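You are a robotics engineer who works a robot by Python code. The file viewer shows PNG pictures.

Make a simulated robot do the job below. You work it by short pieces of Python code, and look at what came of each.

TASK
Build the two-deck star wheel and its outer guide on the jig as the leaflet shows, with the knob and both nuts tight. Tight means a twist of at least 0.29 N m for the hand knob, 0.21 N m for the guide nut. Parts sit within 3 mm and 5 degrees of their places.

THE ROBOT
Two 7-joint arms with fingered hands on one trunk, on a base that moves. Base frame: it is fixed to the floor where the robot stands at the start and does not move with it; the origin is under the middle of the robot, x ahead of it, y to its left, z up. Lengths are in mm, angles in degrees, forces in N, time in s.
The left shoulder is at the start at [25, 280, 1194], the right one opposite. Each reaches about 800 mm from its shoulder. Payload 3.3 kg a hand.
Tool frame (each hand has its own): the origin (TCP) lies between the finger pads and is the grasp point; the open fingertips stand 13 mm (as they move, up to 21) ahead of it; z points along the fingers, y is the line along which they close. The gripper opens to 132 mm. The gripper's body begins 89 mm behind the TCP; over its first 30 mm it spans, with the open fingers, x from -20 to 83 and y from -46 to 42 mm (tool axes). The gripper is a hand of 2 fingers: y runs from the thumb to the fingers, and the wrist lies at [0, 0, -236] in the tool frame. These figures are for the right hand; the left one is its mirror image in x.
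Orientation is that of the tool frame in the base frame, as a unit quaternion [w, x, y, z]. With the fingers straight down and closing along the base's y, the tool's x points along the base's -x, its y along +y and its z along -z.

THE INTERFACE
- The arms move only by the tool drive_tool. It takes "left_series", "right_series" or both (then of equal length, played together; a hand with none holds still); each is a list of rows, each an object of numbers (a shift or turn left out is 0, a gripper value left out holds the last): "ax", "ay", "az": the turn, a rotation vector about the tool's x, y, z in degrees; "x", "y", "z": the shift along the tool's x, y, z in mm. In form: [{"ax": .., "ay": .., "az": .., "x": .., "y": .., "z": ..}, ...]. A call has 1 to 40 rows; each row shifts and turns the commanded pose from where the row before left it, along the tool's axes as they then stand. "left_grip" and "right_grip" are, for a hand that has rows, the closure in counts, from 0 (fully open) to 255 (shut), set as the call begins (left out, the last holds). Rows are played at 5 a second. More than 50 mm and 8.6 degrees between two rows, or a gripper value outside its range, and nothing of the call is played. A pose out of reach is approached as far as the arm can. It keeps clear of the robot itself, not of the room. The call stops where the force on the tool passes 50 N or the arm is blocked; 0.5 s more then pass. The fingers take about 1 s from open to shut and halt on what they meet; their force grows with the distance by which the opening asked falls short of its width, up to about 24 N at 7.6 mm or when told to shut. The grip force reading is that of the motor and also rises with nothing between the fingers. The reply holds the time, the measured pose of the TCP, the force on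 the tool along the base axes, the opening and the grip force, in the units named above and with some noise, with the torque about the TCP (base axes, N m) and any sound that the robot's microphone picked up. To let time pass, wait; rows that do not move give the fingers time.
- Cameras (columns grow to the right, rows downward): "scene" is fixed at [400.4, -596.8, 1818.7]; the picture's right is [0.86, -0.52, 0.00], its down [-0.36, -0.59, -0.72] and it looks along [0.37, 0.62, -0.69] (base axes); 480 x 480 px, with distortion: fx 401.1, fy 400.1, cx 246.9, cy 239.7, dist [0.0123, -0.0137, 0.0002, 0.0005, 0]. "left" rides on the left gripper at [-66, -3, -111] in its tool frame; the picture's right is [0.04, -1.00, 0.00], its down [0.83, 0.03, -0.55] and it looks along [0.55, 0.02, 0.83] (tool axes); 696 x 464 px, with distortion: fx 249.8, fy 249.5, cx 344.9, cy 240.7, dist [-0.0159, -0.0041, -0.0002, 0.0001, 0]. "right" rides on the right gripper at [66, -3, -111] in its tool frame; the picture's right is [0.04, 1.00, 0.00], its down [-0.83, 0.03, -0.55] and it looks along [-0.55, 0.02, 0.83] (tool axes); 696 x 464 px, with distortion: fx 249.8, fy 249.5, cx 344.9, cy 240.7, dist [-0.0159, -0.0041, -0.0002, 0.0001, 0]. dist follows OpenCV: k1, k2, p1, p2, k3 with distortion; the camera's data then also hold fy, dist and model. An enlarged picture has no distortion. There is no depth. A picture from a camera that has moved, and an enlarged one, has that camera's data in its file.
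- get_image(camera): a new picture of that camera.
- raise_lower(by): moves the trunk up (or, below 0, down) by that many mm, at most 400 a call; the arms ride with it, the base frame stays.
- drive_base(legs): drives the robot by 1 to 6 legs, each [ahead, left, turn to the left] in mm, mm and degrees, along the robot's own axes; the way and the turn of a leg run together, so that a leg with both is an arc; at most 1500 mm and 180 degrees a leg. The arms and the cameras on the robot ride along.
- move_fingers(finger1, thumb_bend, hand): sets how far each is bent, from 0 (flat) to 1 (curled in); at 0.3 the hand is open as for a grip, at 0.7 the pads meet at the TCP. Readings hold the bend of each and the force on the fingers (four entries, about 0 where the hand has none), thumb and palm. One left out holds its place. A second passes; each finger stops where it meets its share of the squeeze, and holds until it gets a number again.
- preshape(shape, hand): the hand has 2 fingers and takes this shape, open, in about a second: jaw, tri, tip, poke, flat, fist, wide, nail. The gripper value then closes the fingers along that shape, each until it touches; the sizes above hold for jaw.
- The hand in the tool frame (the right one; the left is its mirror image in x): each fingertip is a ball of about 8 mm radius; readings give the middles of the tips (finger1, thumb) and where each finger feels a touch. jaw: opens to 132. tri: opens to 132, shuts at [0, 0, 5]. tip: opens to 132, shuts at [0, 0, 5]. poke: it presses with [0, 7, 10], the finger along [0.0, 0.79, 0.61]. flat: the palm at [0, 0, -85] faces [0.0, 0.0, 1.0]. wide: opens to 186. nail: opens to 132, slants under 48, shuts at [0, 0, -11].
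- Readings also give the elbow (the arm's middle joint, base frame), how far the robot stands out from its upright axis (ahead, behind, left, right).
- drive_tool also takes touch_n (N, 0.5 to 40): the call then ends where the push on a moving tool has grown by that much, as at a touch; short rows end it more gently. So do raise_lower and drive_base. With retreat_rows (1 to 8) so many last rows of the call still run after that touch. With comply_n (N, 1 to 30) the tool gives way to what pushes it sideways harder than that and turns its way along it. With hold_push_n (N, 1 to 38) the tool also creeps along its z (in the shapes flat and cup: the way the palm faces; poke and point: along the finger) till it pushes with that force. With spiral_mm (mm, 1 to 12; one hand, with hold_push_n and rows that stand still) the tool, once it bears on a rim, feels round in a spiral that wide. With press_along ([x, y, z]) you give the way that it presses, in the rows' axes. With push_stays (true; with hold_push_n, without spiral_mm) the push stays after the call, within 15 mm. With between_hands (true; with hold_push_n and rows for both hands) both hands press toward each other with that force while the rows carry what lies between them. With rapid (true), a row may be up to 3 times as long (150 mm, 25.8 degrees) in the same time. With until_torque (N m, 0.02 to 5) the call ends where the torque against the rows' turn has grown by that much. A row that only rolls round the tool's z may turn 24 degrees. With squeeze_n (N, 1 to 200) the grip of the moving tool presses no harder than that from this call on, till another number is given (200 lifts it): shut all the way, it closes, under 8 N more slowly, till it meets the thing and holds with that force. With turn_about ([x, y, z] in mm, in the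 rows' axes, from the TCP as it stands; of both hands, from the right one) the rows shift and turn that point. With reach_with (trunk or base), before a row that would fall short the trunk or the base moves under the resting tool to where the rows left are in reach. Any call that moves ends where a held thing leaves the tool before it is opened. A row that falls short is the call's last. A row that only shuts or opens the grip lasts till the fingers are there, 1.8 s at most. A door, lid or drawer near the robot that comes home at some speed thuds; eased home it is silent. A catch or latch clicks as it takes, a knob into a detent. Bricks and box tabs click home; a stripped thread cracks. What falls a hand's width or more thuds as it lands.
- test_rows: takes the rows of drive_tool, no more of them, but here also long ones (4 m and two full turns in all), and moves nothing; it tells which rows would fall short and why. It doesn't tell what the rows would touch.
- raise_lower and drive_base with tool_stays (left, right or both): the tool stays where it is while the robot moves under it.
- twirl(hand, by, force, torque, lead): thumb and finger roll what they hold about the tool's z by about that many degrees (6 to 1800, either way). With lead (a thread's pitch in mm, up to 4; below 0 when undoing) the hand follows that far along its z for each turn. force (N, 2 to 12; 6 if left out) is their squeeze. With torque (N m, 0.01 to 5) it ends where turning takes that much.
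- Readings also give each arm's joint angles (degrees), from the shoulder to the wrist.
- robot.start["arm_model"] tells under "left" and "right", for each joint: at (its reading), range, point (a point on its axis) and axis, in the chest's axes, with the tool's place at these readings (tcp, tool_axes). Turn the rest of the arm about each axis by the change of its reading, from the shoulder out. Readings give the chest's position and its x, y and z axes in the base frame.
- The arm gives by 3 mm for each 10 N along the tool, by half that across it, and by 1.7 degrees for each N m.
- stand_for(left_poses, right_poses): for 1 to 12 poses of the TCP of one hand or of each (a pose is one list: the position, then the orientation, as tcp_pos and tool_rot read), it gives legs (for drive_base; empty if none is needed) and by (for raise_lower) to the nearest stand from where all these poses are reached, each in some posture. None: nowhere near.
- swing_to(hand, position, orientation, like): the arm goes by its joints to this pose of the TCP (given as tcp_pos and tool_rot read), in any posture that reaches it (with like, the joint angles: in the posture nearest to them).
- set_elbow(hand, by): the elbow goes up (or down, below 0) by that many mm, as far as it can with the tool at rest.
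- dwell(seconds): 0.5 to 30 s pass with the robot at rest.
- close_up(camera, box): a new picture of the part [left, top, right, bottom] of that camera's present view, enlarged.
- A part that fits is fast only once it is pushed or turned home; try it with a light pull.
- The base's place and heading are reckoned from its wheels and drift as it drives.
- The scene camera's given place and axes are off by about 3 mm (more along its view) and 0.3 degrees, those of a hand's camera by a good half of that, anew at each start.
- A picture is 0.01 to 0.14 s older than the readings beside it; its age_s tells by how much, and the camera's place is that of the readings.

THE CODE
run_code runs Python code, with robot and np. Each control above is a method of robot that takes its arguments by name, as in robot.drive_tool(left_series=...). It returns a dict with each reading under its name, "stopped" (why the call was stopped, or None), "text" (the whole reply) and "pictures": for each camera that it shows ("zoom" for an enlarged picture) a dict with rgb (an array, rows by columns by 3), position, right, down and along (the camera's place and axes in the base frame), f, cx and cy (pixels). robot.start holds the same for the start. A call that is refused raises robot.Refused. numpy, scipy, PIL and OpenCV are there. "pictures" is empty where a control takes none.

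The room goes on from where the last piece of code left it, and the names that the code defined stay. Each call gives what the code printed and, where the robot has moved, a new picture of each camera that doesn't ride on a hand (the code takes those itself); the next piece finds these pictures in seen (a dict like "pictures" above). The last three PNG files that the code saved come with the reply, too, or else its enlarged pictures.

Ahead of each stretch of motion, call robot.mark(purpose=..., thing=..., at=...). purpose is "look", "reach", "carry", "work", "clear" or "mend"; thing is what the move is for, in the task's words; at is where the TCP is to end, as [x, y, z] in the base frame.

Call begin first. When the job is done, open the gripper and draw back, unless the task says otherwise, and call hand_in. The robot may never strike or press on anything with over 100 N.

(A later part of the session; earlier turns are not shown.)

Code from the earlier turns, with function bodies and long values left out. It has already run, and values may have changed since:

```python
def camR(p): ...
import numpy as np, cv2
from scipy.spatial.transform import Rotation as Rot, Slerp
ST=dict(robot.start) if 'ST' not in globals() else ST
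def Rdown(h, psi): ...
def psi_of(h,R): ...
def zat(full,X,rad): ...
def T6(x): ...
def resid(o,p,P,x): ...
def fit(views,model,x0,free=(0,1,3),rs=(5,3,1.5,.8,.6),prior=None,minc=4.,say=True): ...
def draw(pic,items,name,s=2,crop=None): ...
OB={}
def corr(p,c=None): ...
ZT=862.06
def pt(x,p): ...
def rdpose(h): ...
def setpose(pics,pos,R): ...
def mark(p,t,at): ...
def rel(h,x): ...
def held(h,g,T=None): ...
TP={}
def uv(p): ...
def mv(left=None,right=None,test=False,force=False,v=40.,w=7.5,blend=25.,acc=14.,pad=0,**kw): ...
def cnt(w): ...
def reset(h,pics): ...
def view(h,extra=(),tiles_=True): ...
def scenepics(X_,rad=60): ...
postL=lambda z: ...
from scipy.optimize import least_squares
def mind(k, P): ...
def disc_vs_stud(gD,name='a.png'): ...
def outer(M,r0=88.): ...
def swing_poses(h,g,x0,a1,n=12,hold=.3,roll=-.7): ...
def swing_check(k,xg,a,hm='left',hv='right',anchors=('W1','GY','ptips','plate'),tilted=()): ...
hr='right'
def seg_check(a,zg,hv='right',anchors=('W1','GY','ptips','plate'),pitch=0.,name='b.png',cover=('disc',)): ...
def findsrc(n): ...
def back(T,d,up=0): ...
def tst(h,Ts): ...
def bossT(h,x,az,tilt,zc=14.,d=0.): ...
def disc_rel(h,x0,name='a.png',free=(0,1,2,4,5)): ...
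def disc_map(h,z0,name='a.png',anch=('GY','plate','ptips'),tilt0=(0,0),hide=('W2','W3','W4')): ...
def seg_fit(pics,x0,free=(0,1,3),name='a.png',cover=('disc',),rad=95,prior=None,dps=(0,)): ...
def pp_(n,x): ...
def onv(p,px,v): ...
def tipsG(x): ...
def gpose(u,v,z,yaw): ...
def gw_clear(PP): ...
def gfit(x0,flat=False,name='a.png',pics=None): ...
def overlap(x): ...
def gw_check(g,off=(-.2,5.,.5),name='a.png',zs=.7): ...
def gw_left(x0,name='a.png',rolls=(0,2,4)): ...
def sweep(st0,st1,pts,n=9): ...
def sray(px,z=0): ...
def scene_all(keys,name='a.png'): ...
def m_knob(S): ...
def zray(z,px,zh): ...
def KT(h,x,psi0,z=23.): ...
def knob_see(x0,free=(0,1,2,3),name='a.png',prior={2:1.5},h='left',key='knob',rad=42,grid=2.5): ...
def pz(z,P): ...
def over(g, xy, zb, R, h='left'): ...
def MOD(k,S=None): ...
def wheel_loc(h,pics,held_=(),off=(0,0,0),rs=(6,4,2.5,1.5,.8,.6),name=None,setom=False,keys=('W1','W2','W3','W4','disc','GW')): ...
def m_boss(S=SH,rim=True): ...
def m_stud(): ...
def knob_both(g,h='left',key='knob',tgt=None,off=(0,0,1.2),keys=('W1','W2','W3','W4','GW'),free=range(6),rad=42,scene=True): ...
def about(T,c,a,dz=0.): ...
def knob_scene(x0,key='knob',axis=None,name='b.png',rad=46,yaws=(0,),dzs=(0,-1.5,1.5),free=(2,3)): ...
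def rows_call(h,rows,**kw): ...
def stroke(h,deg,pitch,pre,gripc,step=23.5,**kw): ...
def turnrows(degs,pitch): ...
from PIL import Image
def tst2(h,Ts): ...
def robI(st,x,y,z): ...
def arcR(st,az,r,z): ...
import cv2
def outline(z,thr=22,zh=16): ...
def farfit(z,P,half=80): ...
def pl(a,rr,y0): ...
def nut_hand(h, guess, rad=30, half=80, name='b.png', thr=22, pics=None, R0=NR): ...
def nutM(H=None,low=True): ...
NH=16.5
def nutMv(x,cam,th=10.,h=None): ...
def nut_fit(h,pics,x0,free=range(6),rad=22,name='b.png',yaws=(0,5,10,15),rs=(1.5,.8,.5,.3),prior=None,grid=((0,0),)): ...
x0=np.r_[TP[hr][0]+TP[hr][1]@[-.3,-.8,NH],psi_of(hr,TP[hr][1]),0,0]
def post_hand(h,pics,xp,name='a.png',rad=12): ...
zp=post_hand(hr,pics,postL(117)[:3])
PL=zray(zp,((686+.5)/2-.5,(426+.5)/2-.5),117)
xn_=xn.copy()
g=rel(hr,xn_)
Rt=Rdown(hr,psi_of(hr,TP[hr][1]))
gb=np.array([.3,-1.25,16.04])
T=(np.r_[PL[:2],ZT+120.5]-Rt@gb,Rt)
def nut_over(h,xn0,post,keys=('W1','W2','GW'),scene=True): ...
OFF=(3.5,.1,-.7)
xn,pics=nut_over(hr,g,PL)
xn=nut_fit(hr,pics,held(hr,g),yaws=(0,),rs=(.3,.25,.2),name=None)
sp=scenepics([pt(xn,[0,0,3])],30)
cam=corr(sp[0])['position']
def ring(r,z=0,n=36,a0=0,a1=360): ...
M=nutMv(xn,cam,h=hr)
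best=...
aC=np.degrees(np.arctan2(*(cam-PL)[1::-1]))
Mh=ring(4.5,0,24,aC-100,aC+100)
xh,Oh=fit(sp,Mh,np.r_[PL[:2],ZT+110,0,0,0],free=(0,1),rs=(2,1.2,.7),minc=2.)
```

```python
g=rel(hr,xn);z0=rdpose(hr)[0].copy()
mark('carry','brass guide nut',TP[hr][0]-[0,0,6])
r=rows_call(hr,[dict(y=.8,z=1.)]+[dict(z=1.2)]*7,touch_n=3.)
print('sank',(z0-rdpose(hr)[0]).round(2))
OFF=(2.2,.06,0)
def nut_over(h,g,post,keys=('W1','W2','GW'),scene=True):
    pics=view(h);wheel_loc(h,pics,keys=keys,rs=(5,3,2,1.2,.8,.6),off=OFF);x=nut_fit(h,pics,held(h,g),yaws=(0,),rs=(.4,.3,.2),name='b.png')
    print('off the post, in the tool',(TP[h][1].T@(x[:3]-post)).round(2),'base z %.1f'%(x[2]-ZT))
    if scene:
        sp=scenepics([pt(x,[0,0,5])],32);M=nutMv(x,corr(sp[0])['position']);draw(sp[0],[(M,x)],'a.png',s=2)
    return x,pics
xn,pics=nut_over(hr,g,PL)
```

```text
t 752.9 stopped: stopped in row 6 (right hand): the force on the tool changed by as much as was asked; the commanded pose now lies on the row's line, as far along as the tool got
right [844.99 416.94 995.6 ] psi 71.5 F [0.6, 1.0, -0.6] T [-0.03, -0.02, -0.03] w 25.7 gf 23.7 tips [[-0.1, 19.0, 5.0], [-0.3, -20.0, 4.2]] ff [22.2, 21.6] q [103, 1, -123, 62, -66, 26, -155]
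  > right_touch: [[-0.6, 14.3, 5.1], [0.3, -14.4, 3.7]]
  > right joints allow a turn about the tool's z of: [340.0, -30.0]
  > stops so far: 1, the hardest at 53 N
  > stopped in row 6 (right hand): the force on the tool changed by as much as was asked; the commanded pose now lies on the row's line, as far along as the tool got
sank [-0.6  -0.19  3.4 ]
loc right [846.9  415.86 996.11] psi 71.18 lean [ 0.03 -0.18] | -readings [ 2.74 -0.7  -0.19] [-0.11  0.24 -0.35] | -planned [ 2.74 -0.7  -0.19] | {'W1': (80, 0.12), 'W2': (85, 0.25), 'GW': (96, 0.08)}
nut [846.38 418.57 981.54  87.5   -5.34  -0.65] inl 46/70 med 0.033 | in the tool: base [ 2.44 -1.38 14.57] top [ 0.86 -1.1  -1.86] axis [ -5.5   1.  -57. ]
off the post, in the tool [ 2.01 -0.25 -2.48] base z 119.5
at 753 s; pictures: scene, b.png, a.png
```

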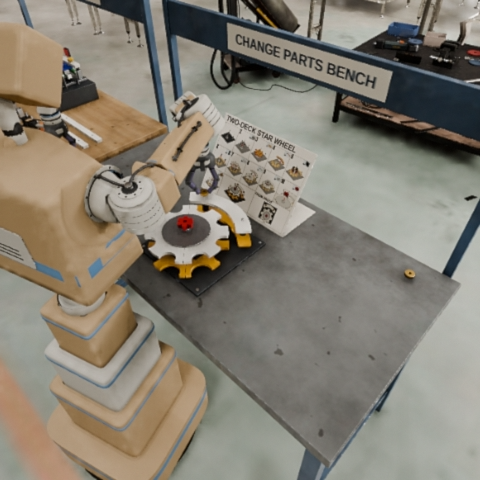

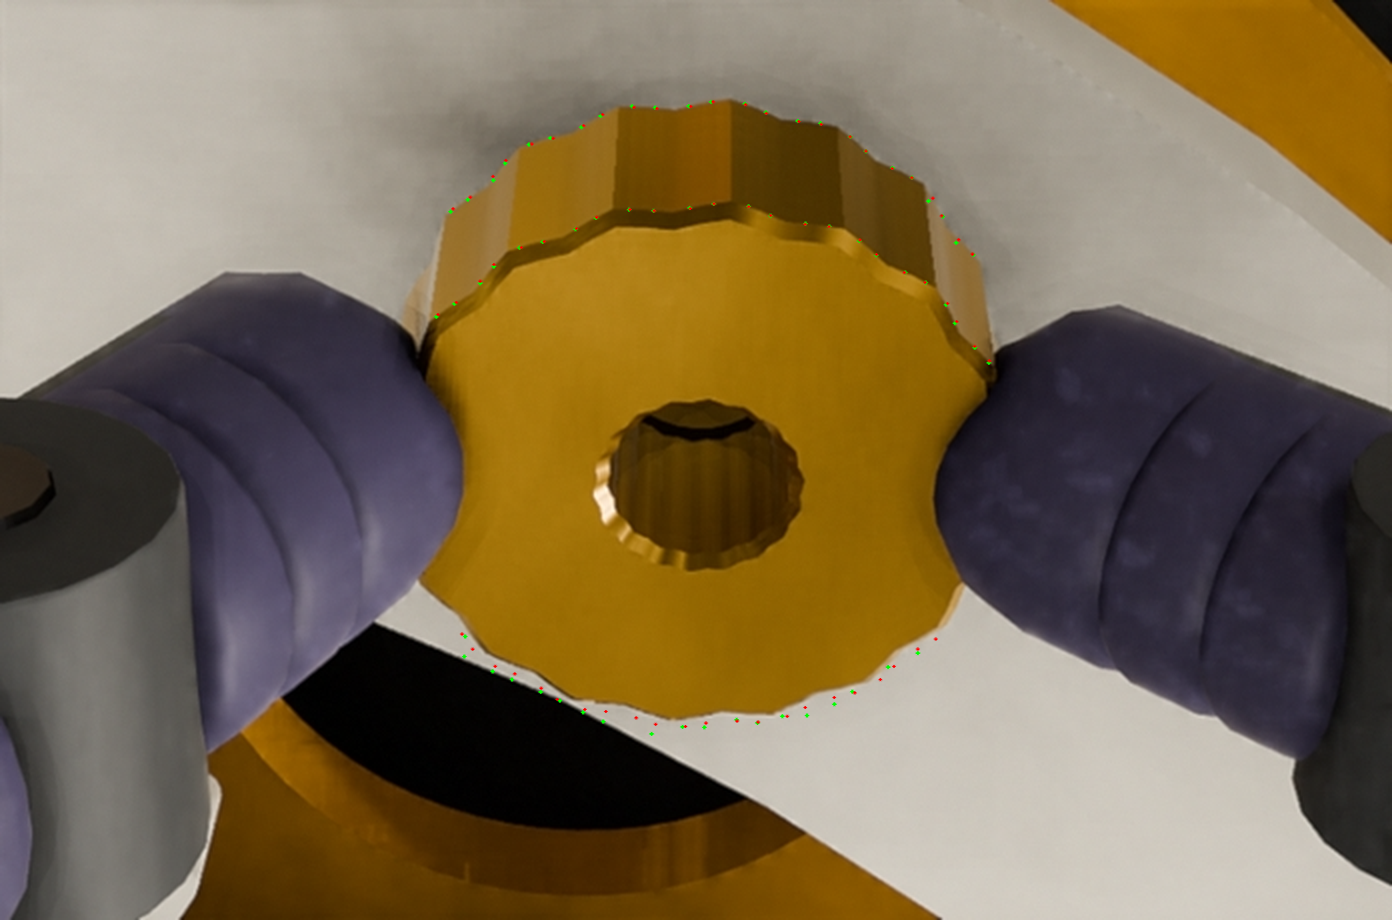

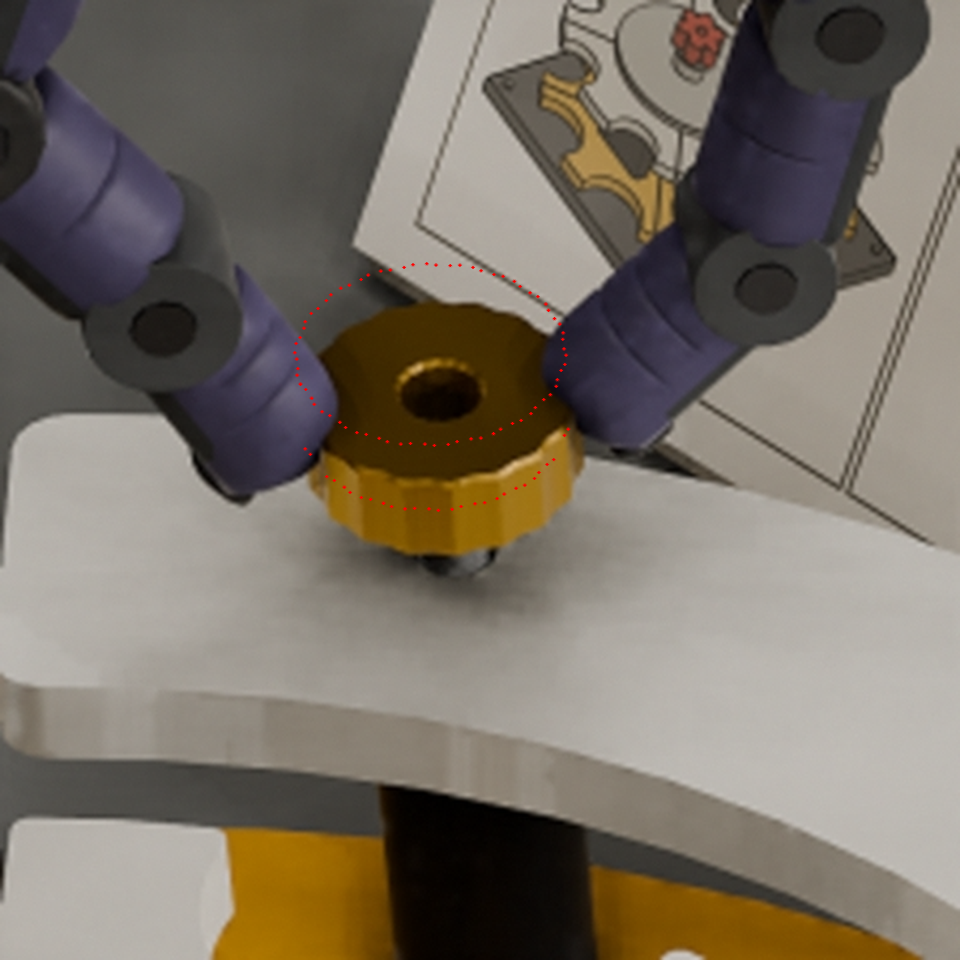

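```python
def nut_multi(h,pics,g,tilts=(0,-3,-6,-9,3,6),name='b.png'):
    x0=held(h,g);T=TP[h];z=zat(pics[0],pt(x0,[0,0,NH-3]),22);setpose([z],pics[0]['position'],camR(pics[0]));cam=corr(z)['position'];best=None
    R0,t0=T6(x0);piv=T[0]+T[1]@[0,-1,4.3]
    for a in tilts:
      for dz in(0,-.6,.6):
        Q=Rot.from_rotvec(T[1][:,1]*np.radians(-a)).as_matrix();R1=Q@R0;t1=piv+Q@(t0-piv)+[0,0,dz]
        s=least_squares(lambda y:np.r_[(T6(np.r_[t1,y])[0]-R1).ravel()],x0[3:]);x=np.r_[t1,s.x];M=nutMv(x,cam,h=h)
        x,O=fit([z],M,x,free=range(6),rs=(.4,.3,.2,.2),minc=2.,say=False);e=np.abs(resid(O[0],corr(z),M[0],x));n=(e<.05).sum()
        if best is None or n>best[0]:best=(n,x,O[0],M,np.median(e))
    n,x,O,M,me=best;R_,t_=T6(x)
    print('nut',x.round(2),'inl %d/%d med %.3f'%(n,len(M[0]),me),'| in the tool: base',(T[1].T@(t_-T[0])).round(2),'top',(T[1].T@(pt(x,[0,0,NH])-T[0])).round(2),'axis',(T[1].T@R_[:,2]*57.3).round(1))
    if name:draw(z,[(M,x,O)],name,s=2)
    return x
xn=nut_multi(hr,pics,g)
print('off the post, in the tool',(TP[hr][1].T@(xn[:3]-PL)).round(2),'base z %.1f'%(xn[2]-ZT))
```

```text
nut [846.22 418.12 980.1   87.53  -5.68  -0.7 ] inl 63/70 med 0.018 | in the tool: base [ 1.96 -1.4  16.  ] top [ 0.29 -1.11 -0.41] axis [ -5.8   1.  -57. ]
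off the post, in the tool [ 1.54 -0.26 -1.05] base z 118.0
at 753 s; pictures: b.png
```

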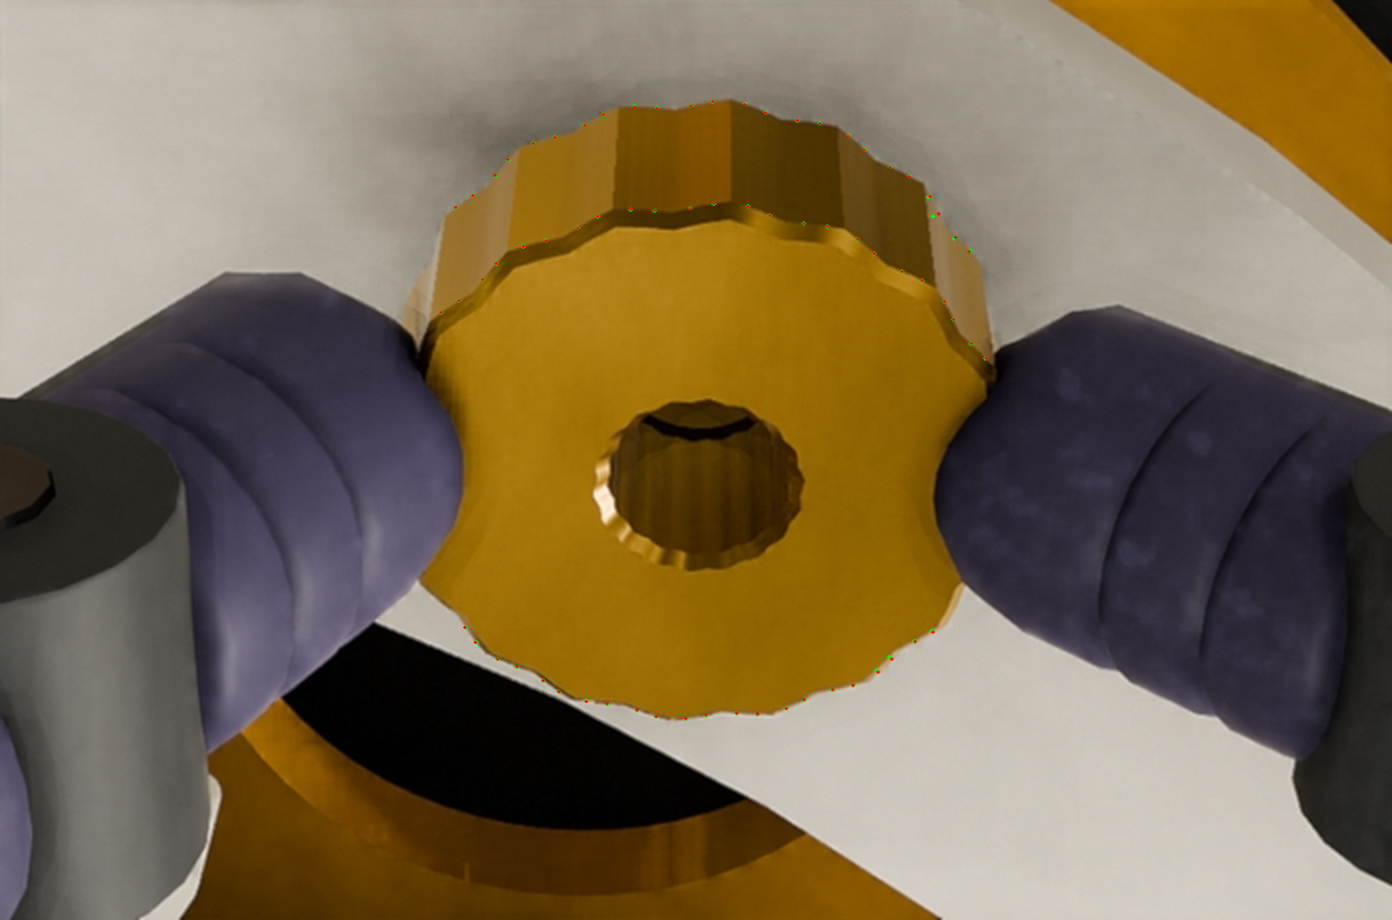

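```python
g=rel(hr,xn);z0=rdpose(hr)[0].copy();Tb=TP[hr]
mark('work','brass guide nut',TP[hr][0])
r=rows_call(hr,[dict(x=.7),dict(x=.7),dict(x=0),dict(x=0)],hold_push_n=2.5)
print('moved',(TP[hr][1].T@(rdpose(hr)[0]-z0)).round(2))
def nut_over(h,g,post,keys=('W1','W2','GW'),scene=True,tilts=(0,-3,3,6,-6)):
    pics=view(h);wheel_loc(h,pics,keys=keys,rs=(5,3,2,1.2,.8,.6),off=OFF);x=nut_multi(h,pics,g,tilts=tilts)
    print('off the post, in the tool',(TP[h][1].T@(x[:3]-post)).round(2),'base z %.1f'%(x[2]-ZT),'tilt',x[4:].round(1))
    if scene:
        sp=scenepics([pt(x,[0,0,5])],32);M=nutMv(x,corr(sp[0])['position']);draw(sp[0],[(M,x)],'a.png',s=2)
    return x,pics
xn,pics=nut_over(hr,g,PL)
```

```text
t 753.9 stopped: None
right [845.8  417.92 994.  ] psi 71.5 F [1.8, 1.4, 2.6] T [0.0, -0.04, 0.01] w 25.9 gf 23.9 tips [[0.0, 19.4, 4.1], [-0.3, -20.0, 4.2]] ff [23.1, 22.3] q [102, 1, -123, 61, -66, 26, -155]
  > left_mean force: [-0.09, 0.13, 0.3]
  > right_mean force: [0.76, 1.45, 1.51]
  > right_touch: [[-0.2, 14.7, 4.1], [-0.6, -13.3, 4.0]]
  > right joints allow a turn about the tool's z of: [340.0, -30.0]
  > stops so far: 1, the hardest at 53 N
moved [1.2  0.45 1.6 ]
loc right [847.2  416.85 994.17] psi 71.13 lean [ 0.13 -0.12] | -readings [ 2.3  -0.62 -0.69] [-0.13  0.13 -0.48] | -planned [ 2.3  -0.62 -0.69] | {'W1': (73, 0.11), 'W2': (86, 0.26), 'GW': (96, 0.09)}
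nut [846.31 417.71 978.73  87.51  -0.05   0.19] inl 66/71 med 0.013 | in the tool: base [ 0.55 -1.17 15.43] top [ 0.53 -1.06 -1.07] axis [ -0.1   0.4 -57.3]
off the post, in the tool [ 1.19 -0.05  0.33] base z 116.7 tilt [-0.1  0.2]
at 754 s; pictures: scene, b.png, a.png
```

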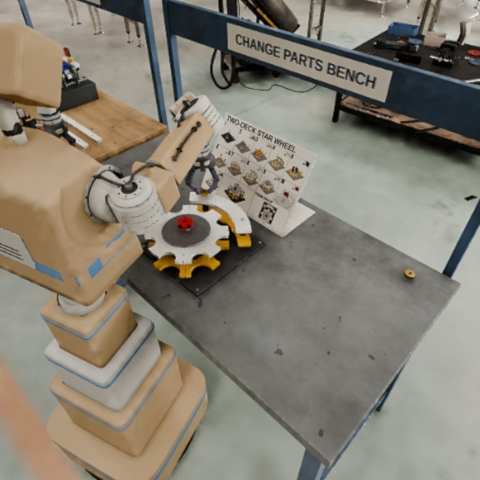

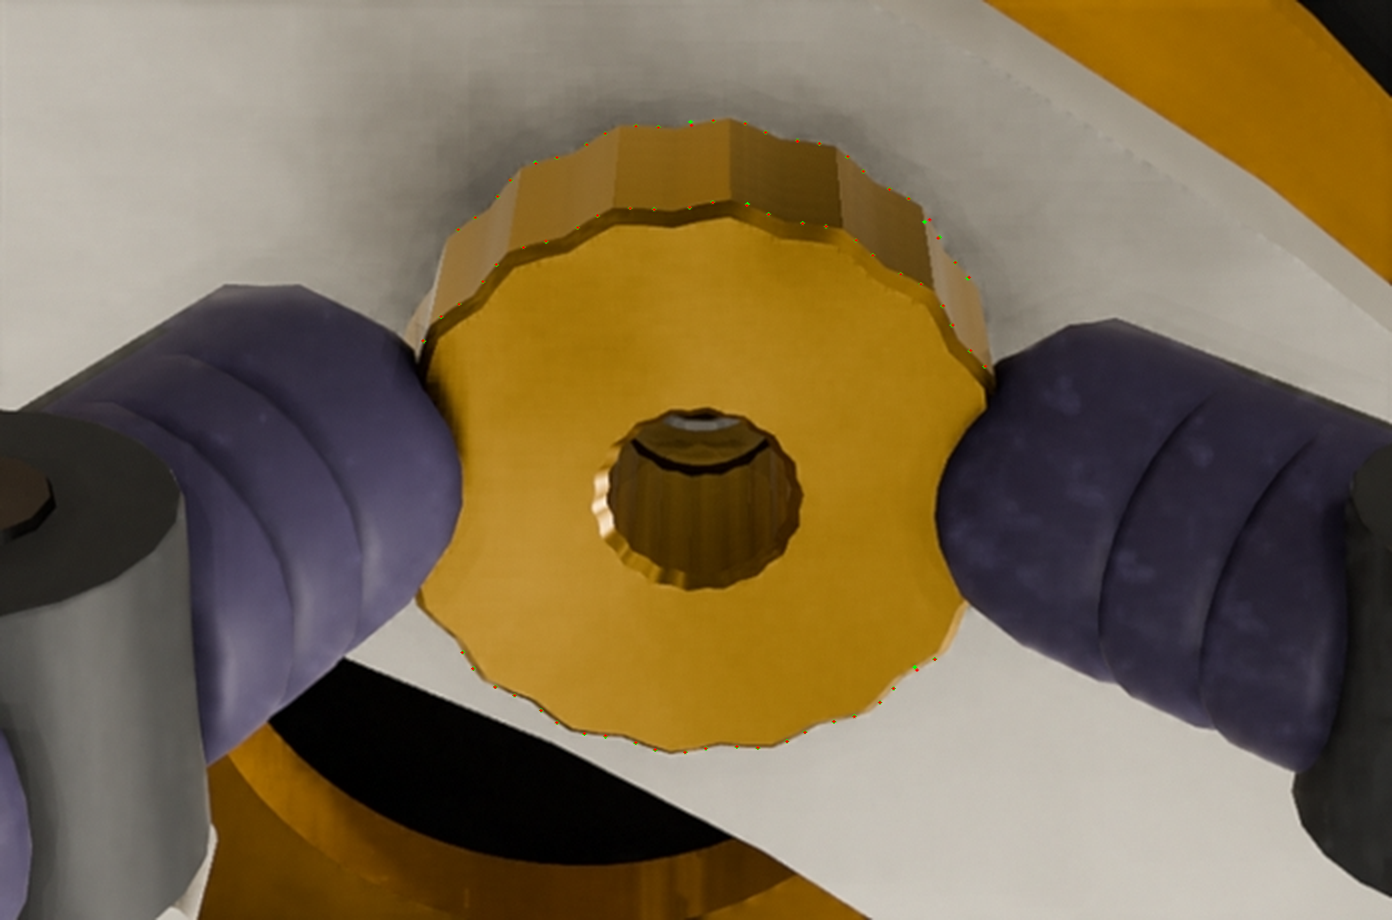

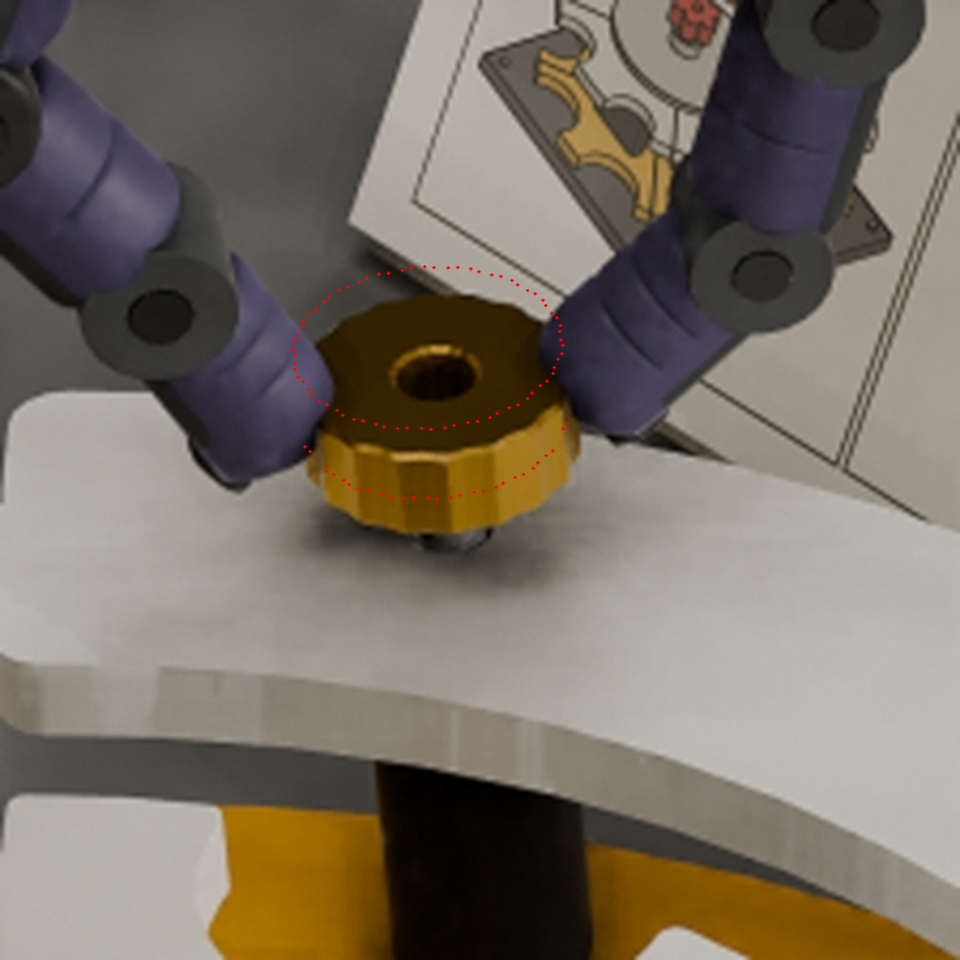

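```python
g=rel(hr,xn);z0=rdpose(hr)[0].copy();AXL=xn[:3].copy();zb0=xn[2]-ZT
mark('work','brass guide nut',TP[hr][0])
degs=[8,14,18]+[20]*12+[16,10];print(sum(degs))
r=rows_call(hr,[dict(az=float(a)) for a in degs],hold_push_n=3.,turn_about=[.55,-1.1,0],until_torque=.15)
print('moved',(rdpose(hr)[0]-z0).round(2))
xn,pics=nut_over(hr,g,AXL,keys=('W1','W2','W3','W4','GW'))
```

```text
306
t 757.8 stopped: None
right [844.4  417.95 993.3 ] psi 125.5 F [-0.9, -2.2, 2.1] T [0.01, 0.0, 0.02] w 26.2 gf 23.9 tips [[0.0, 19.4, 4.1], [-0.3, -20.0, 4.2]] ff [22.7, 24.6] q [92, 1, -98, 47, -85, 7, 134]
  > right_touch: [[0.4, 13.4, 3.9], [0.2, -14.8, 3.8]]
  > right joints allow a turn about the tool's z of: [30.0, -340.0]
  > stops so far: 1, the hardest at 53 N
moved [-1.4   0.02 -0.7 ]
loc right [845.53 419.19 994.1 ] psi 125.46 lean [-0.12 -0.29] | -readings [1.13 1.27 0.4 ] [-0.08  0.01 -0.08] | -planned [1.13 1.27 0.4 ] | {'W1': (20, 0.18), 'W2': (38, 0.19), 'W3': (55, 0.05), 'W4': (0, None), 'GW': (127, 0.1)}
nut [844.19 418.59 978.32 142.48  -0.47  -0.18] inl 59/70 med 0.014 | in the tool: base [ 0.33 -1.36 15.79] top [ 0.14 -1.45 -0.71] axis [ -0.7  -0.3 -57.3]
off the post, in the tool [ 1.95 -1.22  0.41] base z 116.3 tilt [-0.5 -0.2]
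at 758 s; pictures: scene, b.png, a.png
```

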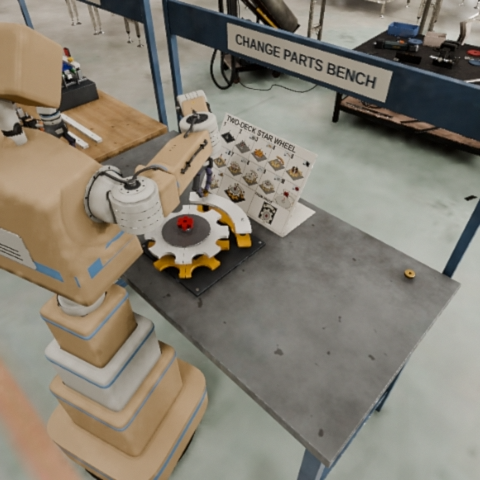

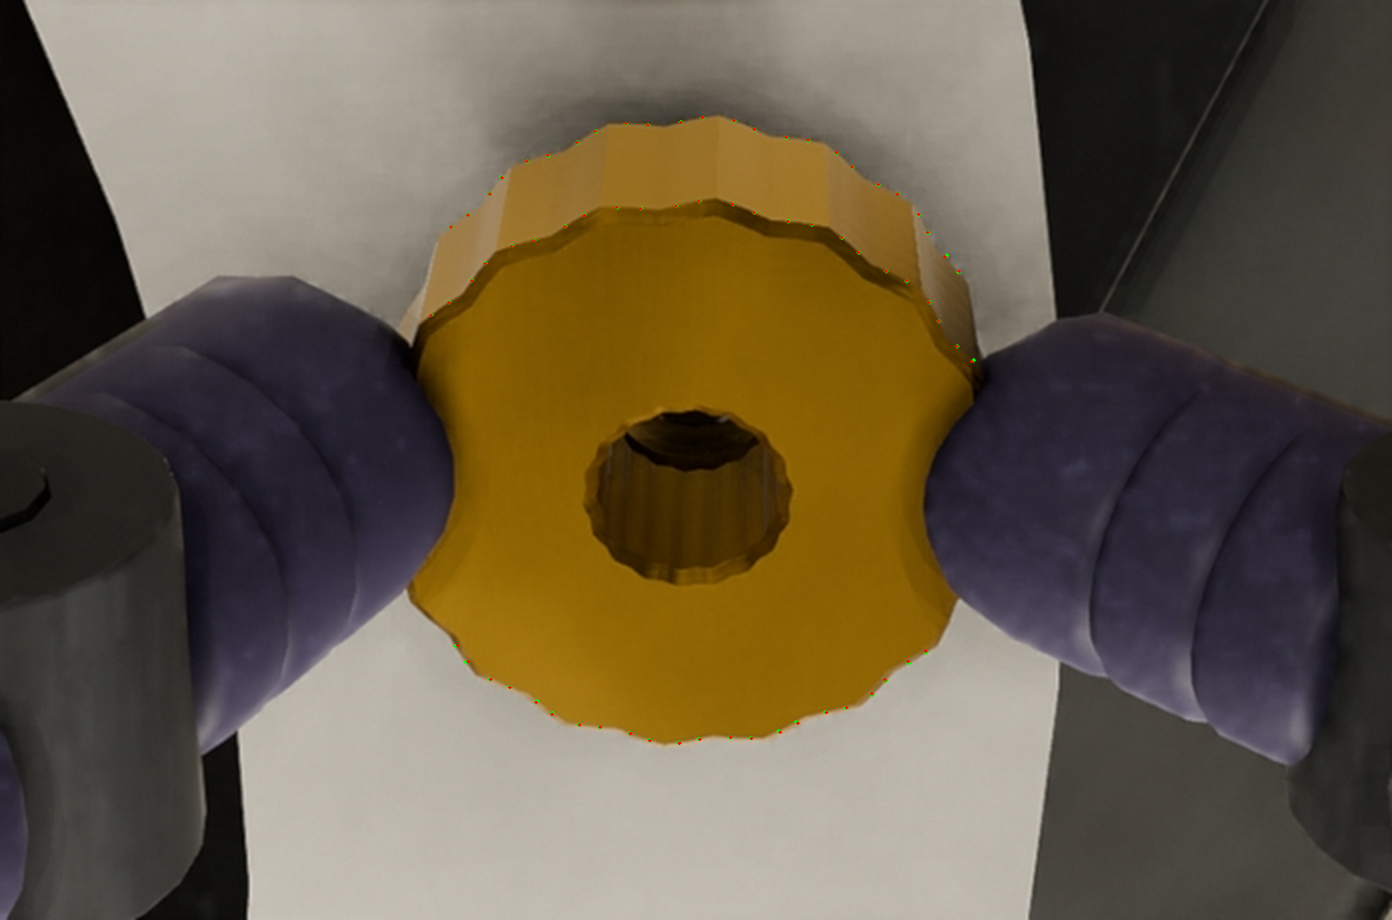

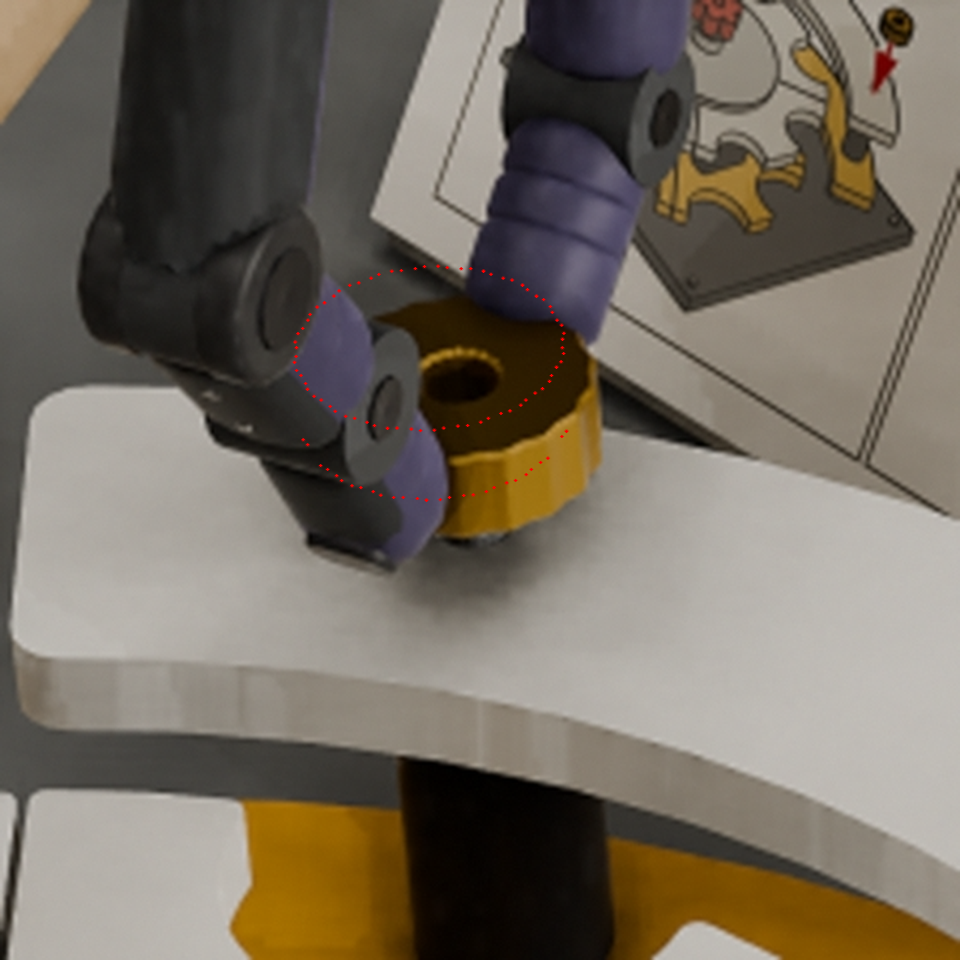

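```python
NS=1.0
def nutM(H=None,s=None):
    H=H or NH;s=s or NS;t=np.radians(np.arange(36)*10.);r_=np.where(np.arange(36)%2,14.4,15)*s;V=np.c_[r_*np.cos(t),r_*np.sin(t)];P=[];N=[]
    for i in range(36):
        a,b=V[i],V[(i+1)%36];d=(b-a)/np.linalg.norm(b-a)
        for f in(.3,.7):P.append(np.r_[a+(b-a)*f,H-.5]);N.append([d[1],-d[0],0])
    return np.array(P),np.array(N),np.zeros(len(P))
sp=scenepics([pt(OB['N2'],[0,0,8])],24);cam=corr(sp[0])['position']
# width across the line of sight, from the half-way level between nut and bench
z=sp[0];rgb=z['rgb'].astype(float);ch=rgb[...,0]-rgb[...,2]
from scipy.ndimage import map_coordinates as mc
c=np.r_[1265.62,-151.56,ZT+16];d=c-cam;d[2]=0;d/=np.linalg.norm(d);e=np.array([d[1],-d[0],0])
for zz_ in(14,12,10,8):
    s=np.arange(-19,19,.05);Q=c+[0,0,zz_-16]+s[:,None]*e;px=pz(z,Q)[0];L=mc(rgb[...,2],[px[:,1],px[:,0]],order=1);gq=np.abs(np.gradient(L))
    o=[]
    for k in(np.abs(s+15.3)<1.6,np.abs(s-15.3)<1.6):w=np.maximum(gq[k]-gq[k].max()*.4,0);o.append((s[k]*w).sum()/w.sum())
    print(zz_,np.round(o,2),round(o[1]-o[0],2))
for s_ in(1,1.015,1.03,1.045):
    NS=s_;best=None
    for yw in(0,5,10,15):
        x=np.r_[1265.62,-151.56,ZT-.5,yw,0,0];P,N,pol=nutM();f=(N[:,:2]@d[:2]);k=f>.1;L=P[f<-.3].copy();L[:,2]=NH-10*s_;M=(np.r_[P[k],L],np.r_[N[k],N[f<-.3]],np.zeros(k.sum()+len(L),int))
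        x,O=fit(sp,M,x,free=(0,1,3),rs=(1.2,.8,.6),minc=2.,say=False);e_=resid(O[0],corr(z),M[0],x)
        if best is None or np.median(np.abs(e_))<best[0]:best=(np.median(np.abs(e_)),x,e_.mean(),M,O[0])
    print(s_,round(best[0],3),best[1].round(2),round(best[2],3))
    if s_==1.015:draw(z,[(best[3],best[1],best[4])],'a.png',s=2)
NS=1.0
```

```text
14 [-14.53  14.67] 29.2
12 [-14.36  14.35] 28.71
10 [-15.    13.93] 28.93
8 [-15.04  15.01] 30.05
1 0.215 [1265.4  -151.79  861.56   11.82    0.      0.  ] 0.259
1.015 0.095 [1265.67 -151.58  861.56    9.92    0.      0.  ] 0.058
1.03 0.091 [1265.86 -151.36  861.56   10.73    0.      0.  ] -0.188
1.045 0.23 [1265.78 -151.35  861.56   10.88    0.      0.  ] -0.229
at 758 s; pictures: a.png
```

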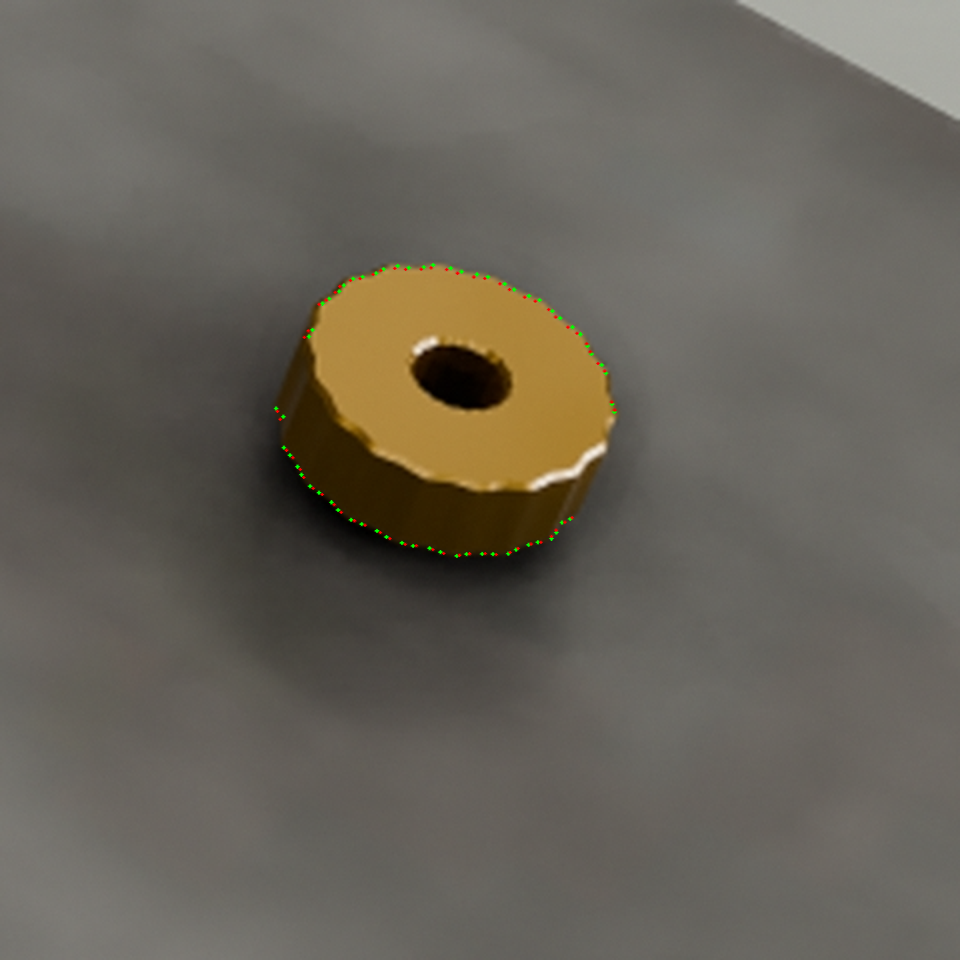

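```python
NS=1.02;NH=15.
_nutMv0=nutMv
def nutMv(x,cam,th=10.2,h=None):return _nutMv0(x,cam,th,h)
def topg(h,top_tool,yaw_rel):
    T=TP[h];return rel(h,np.r_[T[0]+T[1]@np.array(top_tool)-[0,0,NH],psi_of(h,T[1])+yaw_rel,0,0])
g=topg(hr,(-1.15,-1.45,1.5),17);xn=nut_multi(hr,pics,g,tilts=(0,),name=None)
mark('work','brass guide nut',TP[hr][0]-[0,0,2])
r=stroke(hr,-300,0,[dict(x=-.9,y=-.9,z=1.8)],cnt(42))
def nut_free(h,top_tool=(0,0,-.3),name='b.png',pics=None):
    # the nut stands upright on its post; its place and the flutes' phase in the tool frame
    if pics is None:pics=view(h);reset(h,pics)
    T=TP[h];x0=np.r_[T[0]+T[1]@np.array(top_tool)-[0,0,NH],psi_of(h,T[1]),0,0];z=zat(pics[0],pt(x0,[0,0,NH-3]),24);setpose([z],pics[0]['position'],camR(pics[0]));cam=corr(z)['position'];best=None
    for dx in(0,-1,1,-2,2):
      for dy in(0,-1.2,1.2):
        for yw in(0,7,14):
            x=x0+np.r_[T[1]@[dx,dy,0],yw,0,0];M=nutMv(x,cam,h=h);x,O=fit([z],M,x,free=(0,1,2,3),rs=(.8,.5,.3,.2),minc=2.,say=False);e=np.abs(resid(O[0],corr(z),M[0],x));n=(e<.06).sum()/len(M[0])
            if best is None or n>best[0]:best=(n,x,O[0],M)
        if best[0]>.75:break
      if best[0]>.75:break
    n,x,O,M=best;o=T[1].T@(pt(x,[0,0,NH])-T[0]);print('nut top in the tool',o.round(2),'inl %.2f'%n,'flutes %.1f'%((x[3]-psi_of(h,T[1]))%20),'top z by readings %.1f'%(x[2]+NH-ZT))
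    if name:draw(z,[(M,x,O)],name,s=1.5)
    return o,x
o,xn=nut_free(hr)
```

```text
nut [844.88 417.51 977.72 142.43  -0.37  -0.12] inl 56/69 med 0.016 | in the tool: base [-0.95 -1.42 16.39] top [-1.1  -1.49  1.4 ] axis [ -0.6  -0.3 -57.3]
t 761.1 stopped: None
right [844.19 417.15 989.2 ] psi 66.2 F [-0.4, -0.2, -0.2] T [-0.01, 0.04, -0.01] w 44.6 gf 0.0 tips [[0.0, 29.0, 4.8], [0.1, -30.1, 3.0]] ff [0.1, 0.0] q [106, -1, -132, 64, -56, 31, -143]
  > right joints allow a turn about the tool's z of: [330.0, -40.0]
  > stops so far: 1, the hardest at 53 N
nut top in the tool [-0.35 -0.81 -1.94] inl 0.90 flutes 18.1 top z by readings 129.8
at 761 s; pictures: scene, b.png
```

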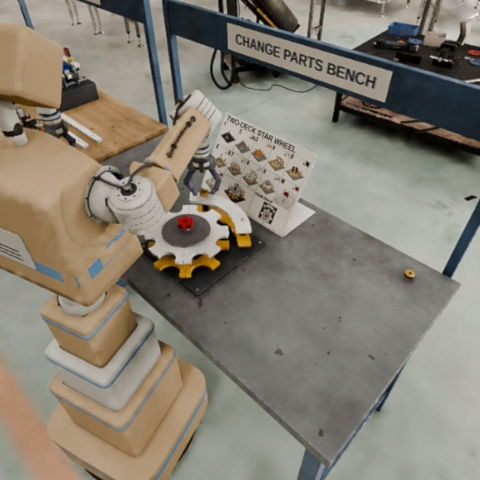

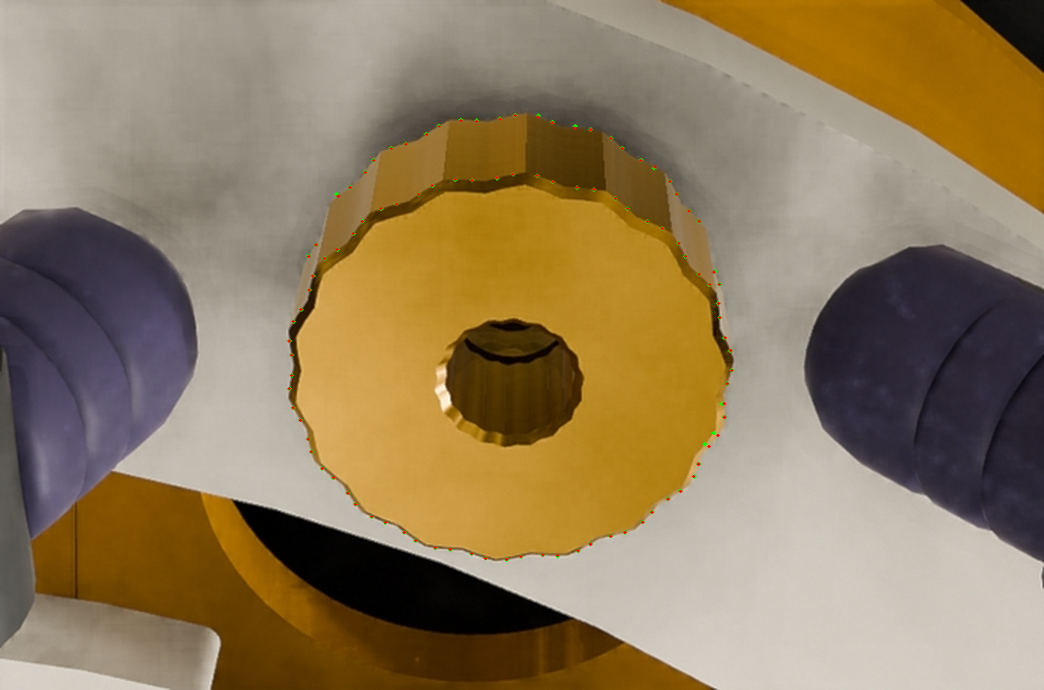

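```python
mark('work','brass guide nut',TP[hr][0]-[0,0,1])
r=stroke(hr,300,1.25,[dict(x=0)]*2,cnt(21),until_torque=.1)
def nut_scene(x0,axis,name='a.png',dzs=(0,),h=None):
    x0=x0.copy();x0[4:]=0;x0[:2]=axis[:2];sp=scenepics([pt(x0,[0,0,8])],30);cam=corr(sp[0])['position'];best=None
    for dz in dzs:
      for yw in(0,5,10,15):
        x=x0+[0,0,dz,yw,0,0];M=nutMv(x,cam,h=h);x,O=fit(sp,M,x,free=(2,3),rs=(1,.7,.5),minc=2.,say=False);n=(np.abs(resid(O[0],corr(sp[0]),M[0],x))<.2).sum()
        if best is None or n>best[0]:best=(n,x,O[0],M)
    n,x,O,M=best;print('scene: nut base %.2f inl %d/%d'%(x[2]-ZT,n,len(M[0])))
    if name:draw(sp[0],[(M,x,O)],name,s=2)
    return x
SL=np.array([845.83,414.7])
xq=nut_scene(np.r_[SL,ZT+113.7,0,0,0],SL,dzs=(0,-1,1),h=hr)
```

```text
t 765.5 stopped: None
right [844.39 416.85 988.4 ] psi 125.6 F [-0.3, -2.6, 0.7] T [-0.02, 0.02, 0.01] w 26.2 gf 15.5 tips [[-0.1, 18.7, 4.1], [-0.7, -20.4, 4.8]] ff [13.3, 15.1] q [98, 1, -114, 56, -74, 19, 144]
  > right_touch: [[0.3, 13.9, 3.2], [-0.7, -15.3, 3.8]]
  > right joints allow a turn about the tool's z of: [30.0, -340.0]
  > stops so far: 1, the hardest at 53 N
scene: nut base 114.11 inl 29/64
at 766 s; pictures: scene, a.png
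```

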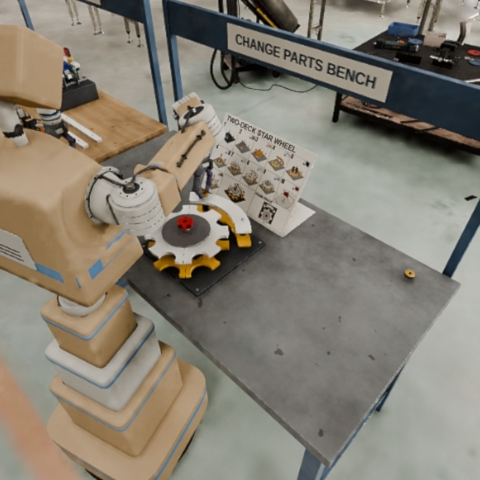

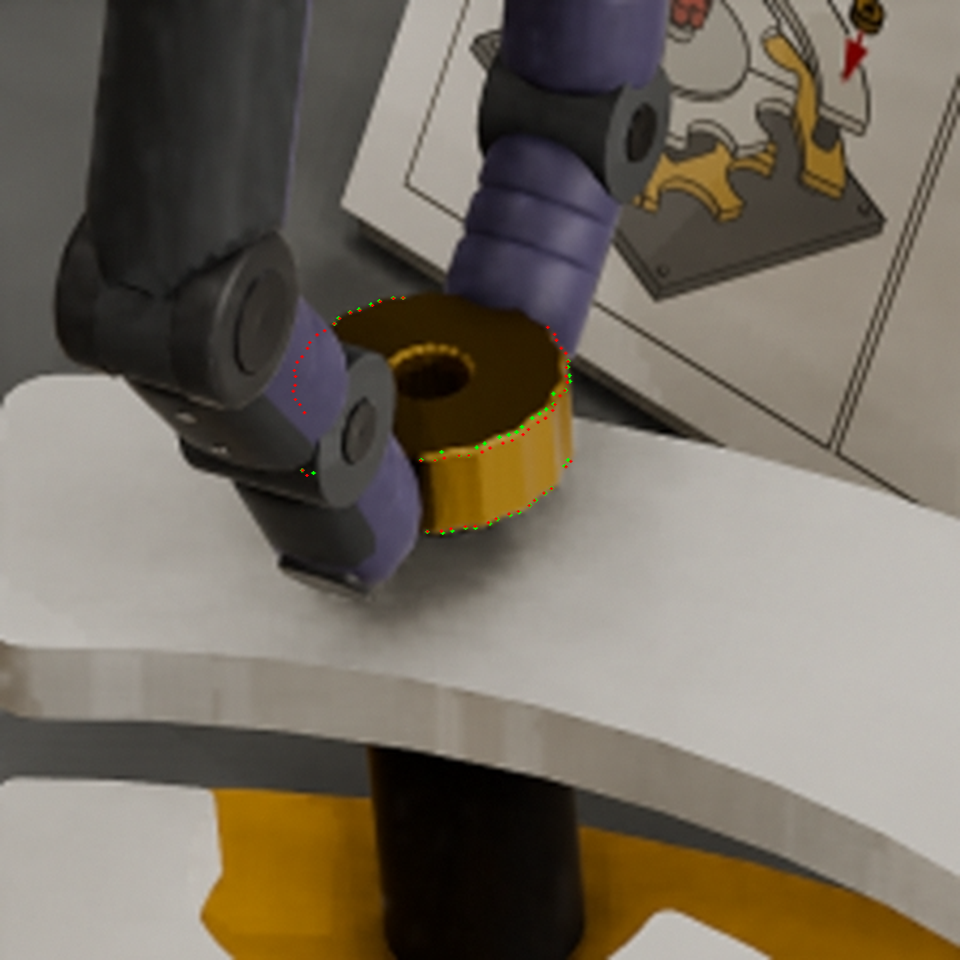

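```python
def cycle(h,axis,up=.5,deg=300,step=23.5,shift=(0,0)):
    global xq,o
    mark('work','brass guide nut',TP[h][0])
    r=stroke(h,-300,0,[dict(x=shift[0],y=shift[1],z=-up)],cnt(42))
    o,x=nut_free(h,top_tool=tuple(o))
    xq=nut_scene(xq,axis,dzs=(0,-1),h=h)
    if np.hypot(o[0],o[1]+.4)>1.5 or not -3<o[2]<1:print('look first');return False
    r=stroke(h,deg,1.25,[dict(x=0)]*2,cnt(21),step=step,until_torque=.1)
    return not r['stopped']
for i in range(2):
    if not cycle(hr,SL):break
xq=nut_scene(xq,SL,dzs=(0,-1),h=hr)
```

```text
t 769.6 stopped: None
right [844.28 416.65 988.3 ] psi 66.3 F [0.0, -0.1, -0.6] T [-0.02, 0.02, 0.0] w 42.6 gf 0.0 tips [[0.1, 29.1, 4.4], [0.2, -29.2, 5.1]] ff [0.0, 0.0] q [106, -2, -133, 64, -55, 32, -143]
  > right joints allow a turn about the tool's z of: [330.0, -40.0]
  > stops so far: 1, the hardest at 53 N
nut top in the tool [-0.52 -1.19 -1.92] inl 0.96 flutes 17.9 top z by readings 129.5
scene: nut base 114.07 inl 76/100
t 773.9 stopped: None
right [845.11 418.34 987.7 ] psi 125.7 F [1.4, 0.8, 0.8] T [0.02, 0.02, 0.05] w 26.9 gf 18.6 tips [[0.5, 18.9, 3.8], [0.1, -20.4, 4.0]] ff [16.5, 15.6] q [97, 1, -114, 56, -73, 19, 144]
  > right_touch: [[-1.0, 13.9, 3.4], [-0.5, -14.2, 4.4]]
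  > right joints allow a turn about the tool's z of: [30.0, -340.0]
  > stops so far: 1, the hardest at 53 N
t 778.0 stopped: None
right [844.59 417.14 989.1 ] psi 65.9 F [-0.5, -0.3, 0.5] T [0.0, 0.02, 0.02] w 43.1 gf 0.0 tips [[-0.1, 29.2, 4.6], [0.2, -29.0, 3.8]] ff [0.0, 0.0] q [104, -1, -130, 63, -58, 30, -144]
  > right joints allow a turn about the tool's z of: [330.0, -40.0]
  > stops so far: 1, the hardest at 53 N
nut top in the tool [ 0.01 -1.2  -0.64] inl 0.96 flutes 17.7 top z by readings 127.9
scene: nut base 113.01 inl 76/100
t 782.4 stopped: None
right [844.5  417.55 987.6 ] psi 125.6 F [1.0, 0.8, 1.2] T [0.02, 0.02, -0.01] w 26.3 gf 16.1 tips [[0.7, 18.5, 4.4], [0.6, -20.1, 3.2]] ff [14.7, 14.0] q [98, 1, -113, 56, -74, 18, 143]
  > right_touch: [[-0.6, 14.7, 4.1], [-0.1, -14.9, 4.1]]
  > right joints allow a turn about the tool's z of: [30.0, -340.0]
  > stops so far: 1, the hardest at 53 N
scene: nut base 112.11 inl 23/64
at 782 s; pictures: scene, b.png, a.png
```

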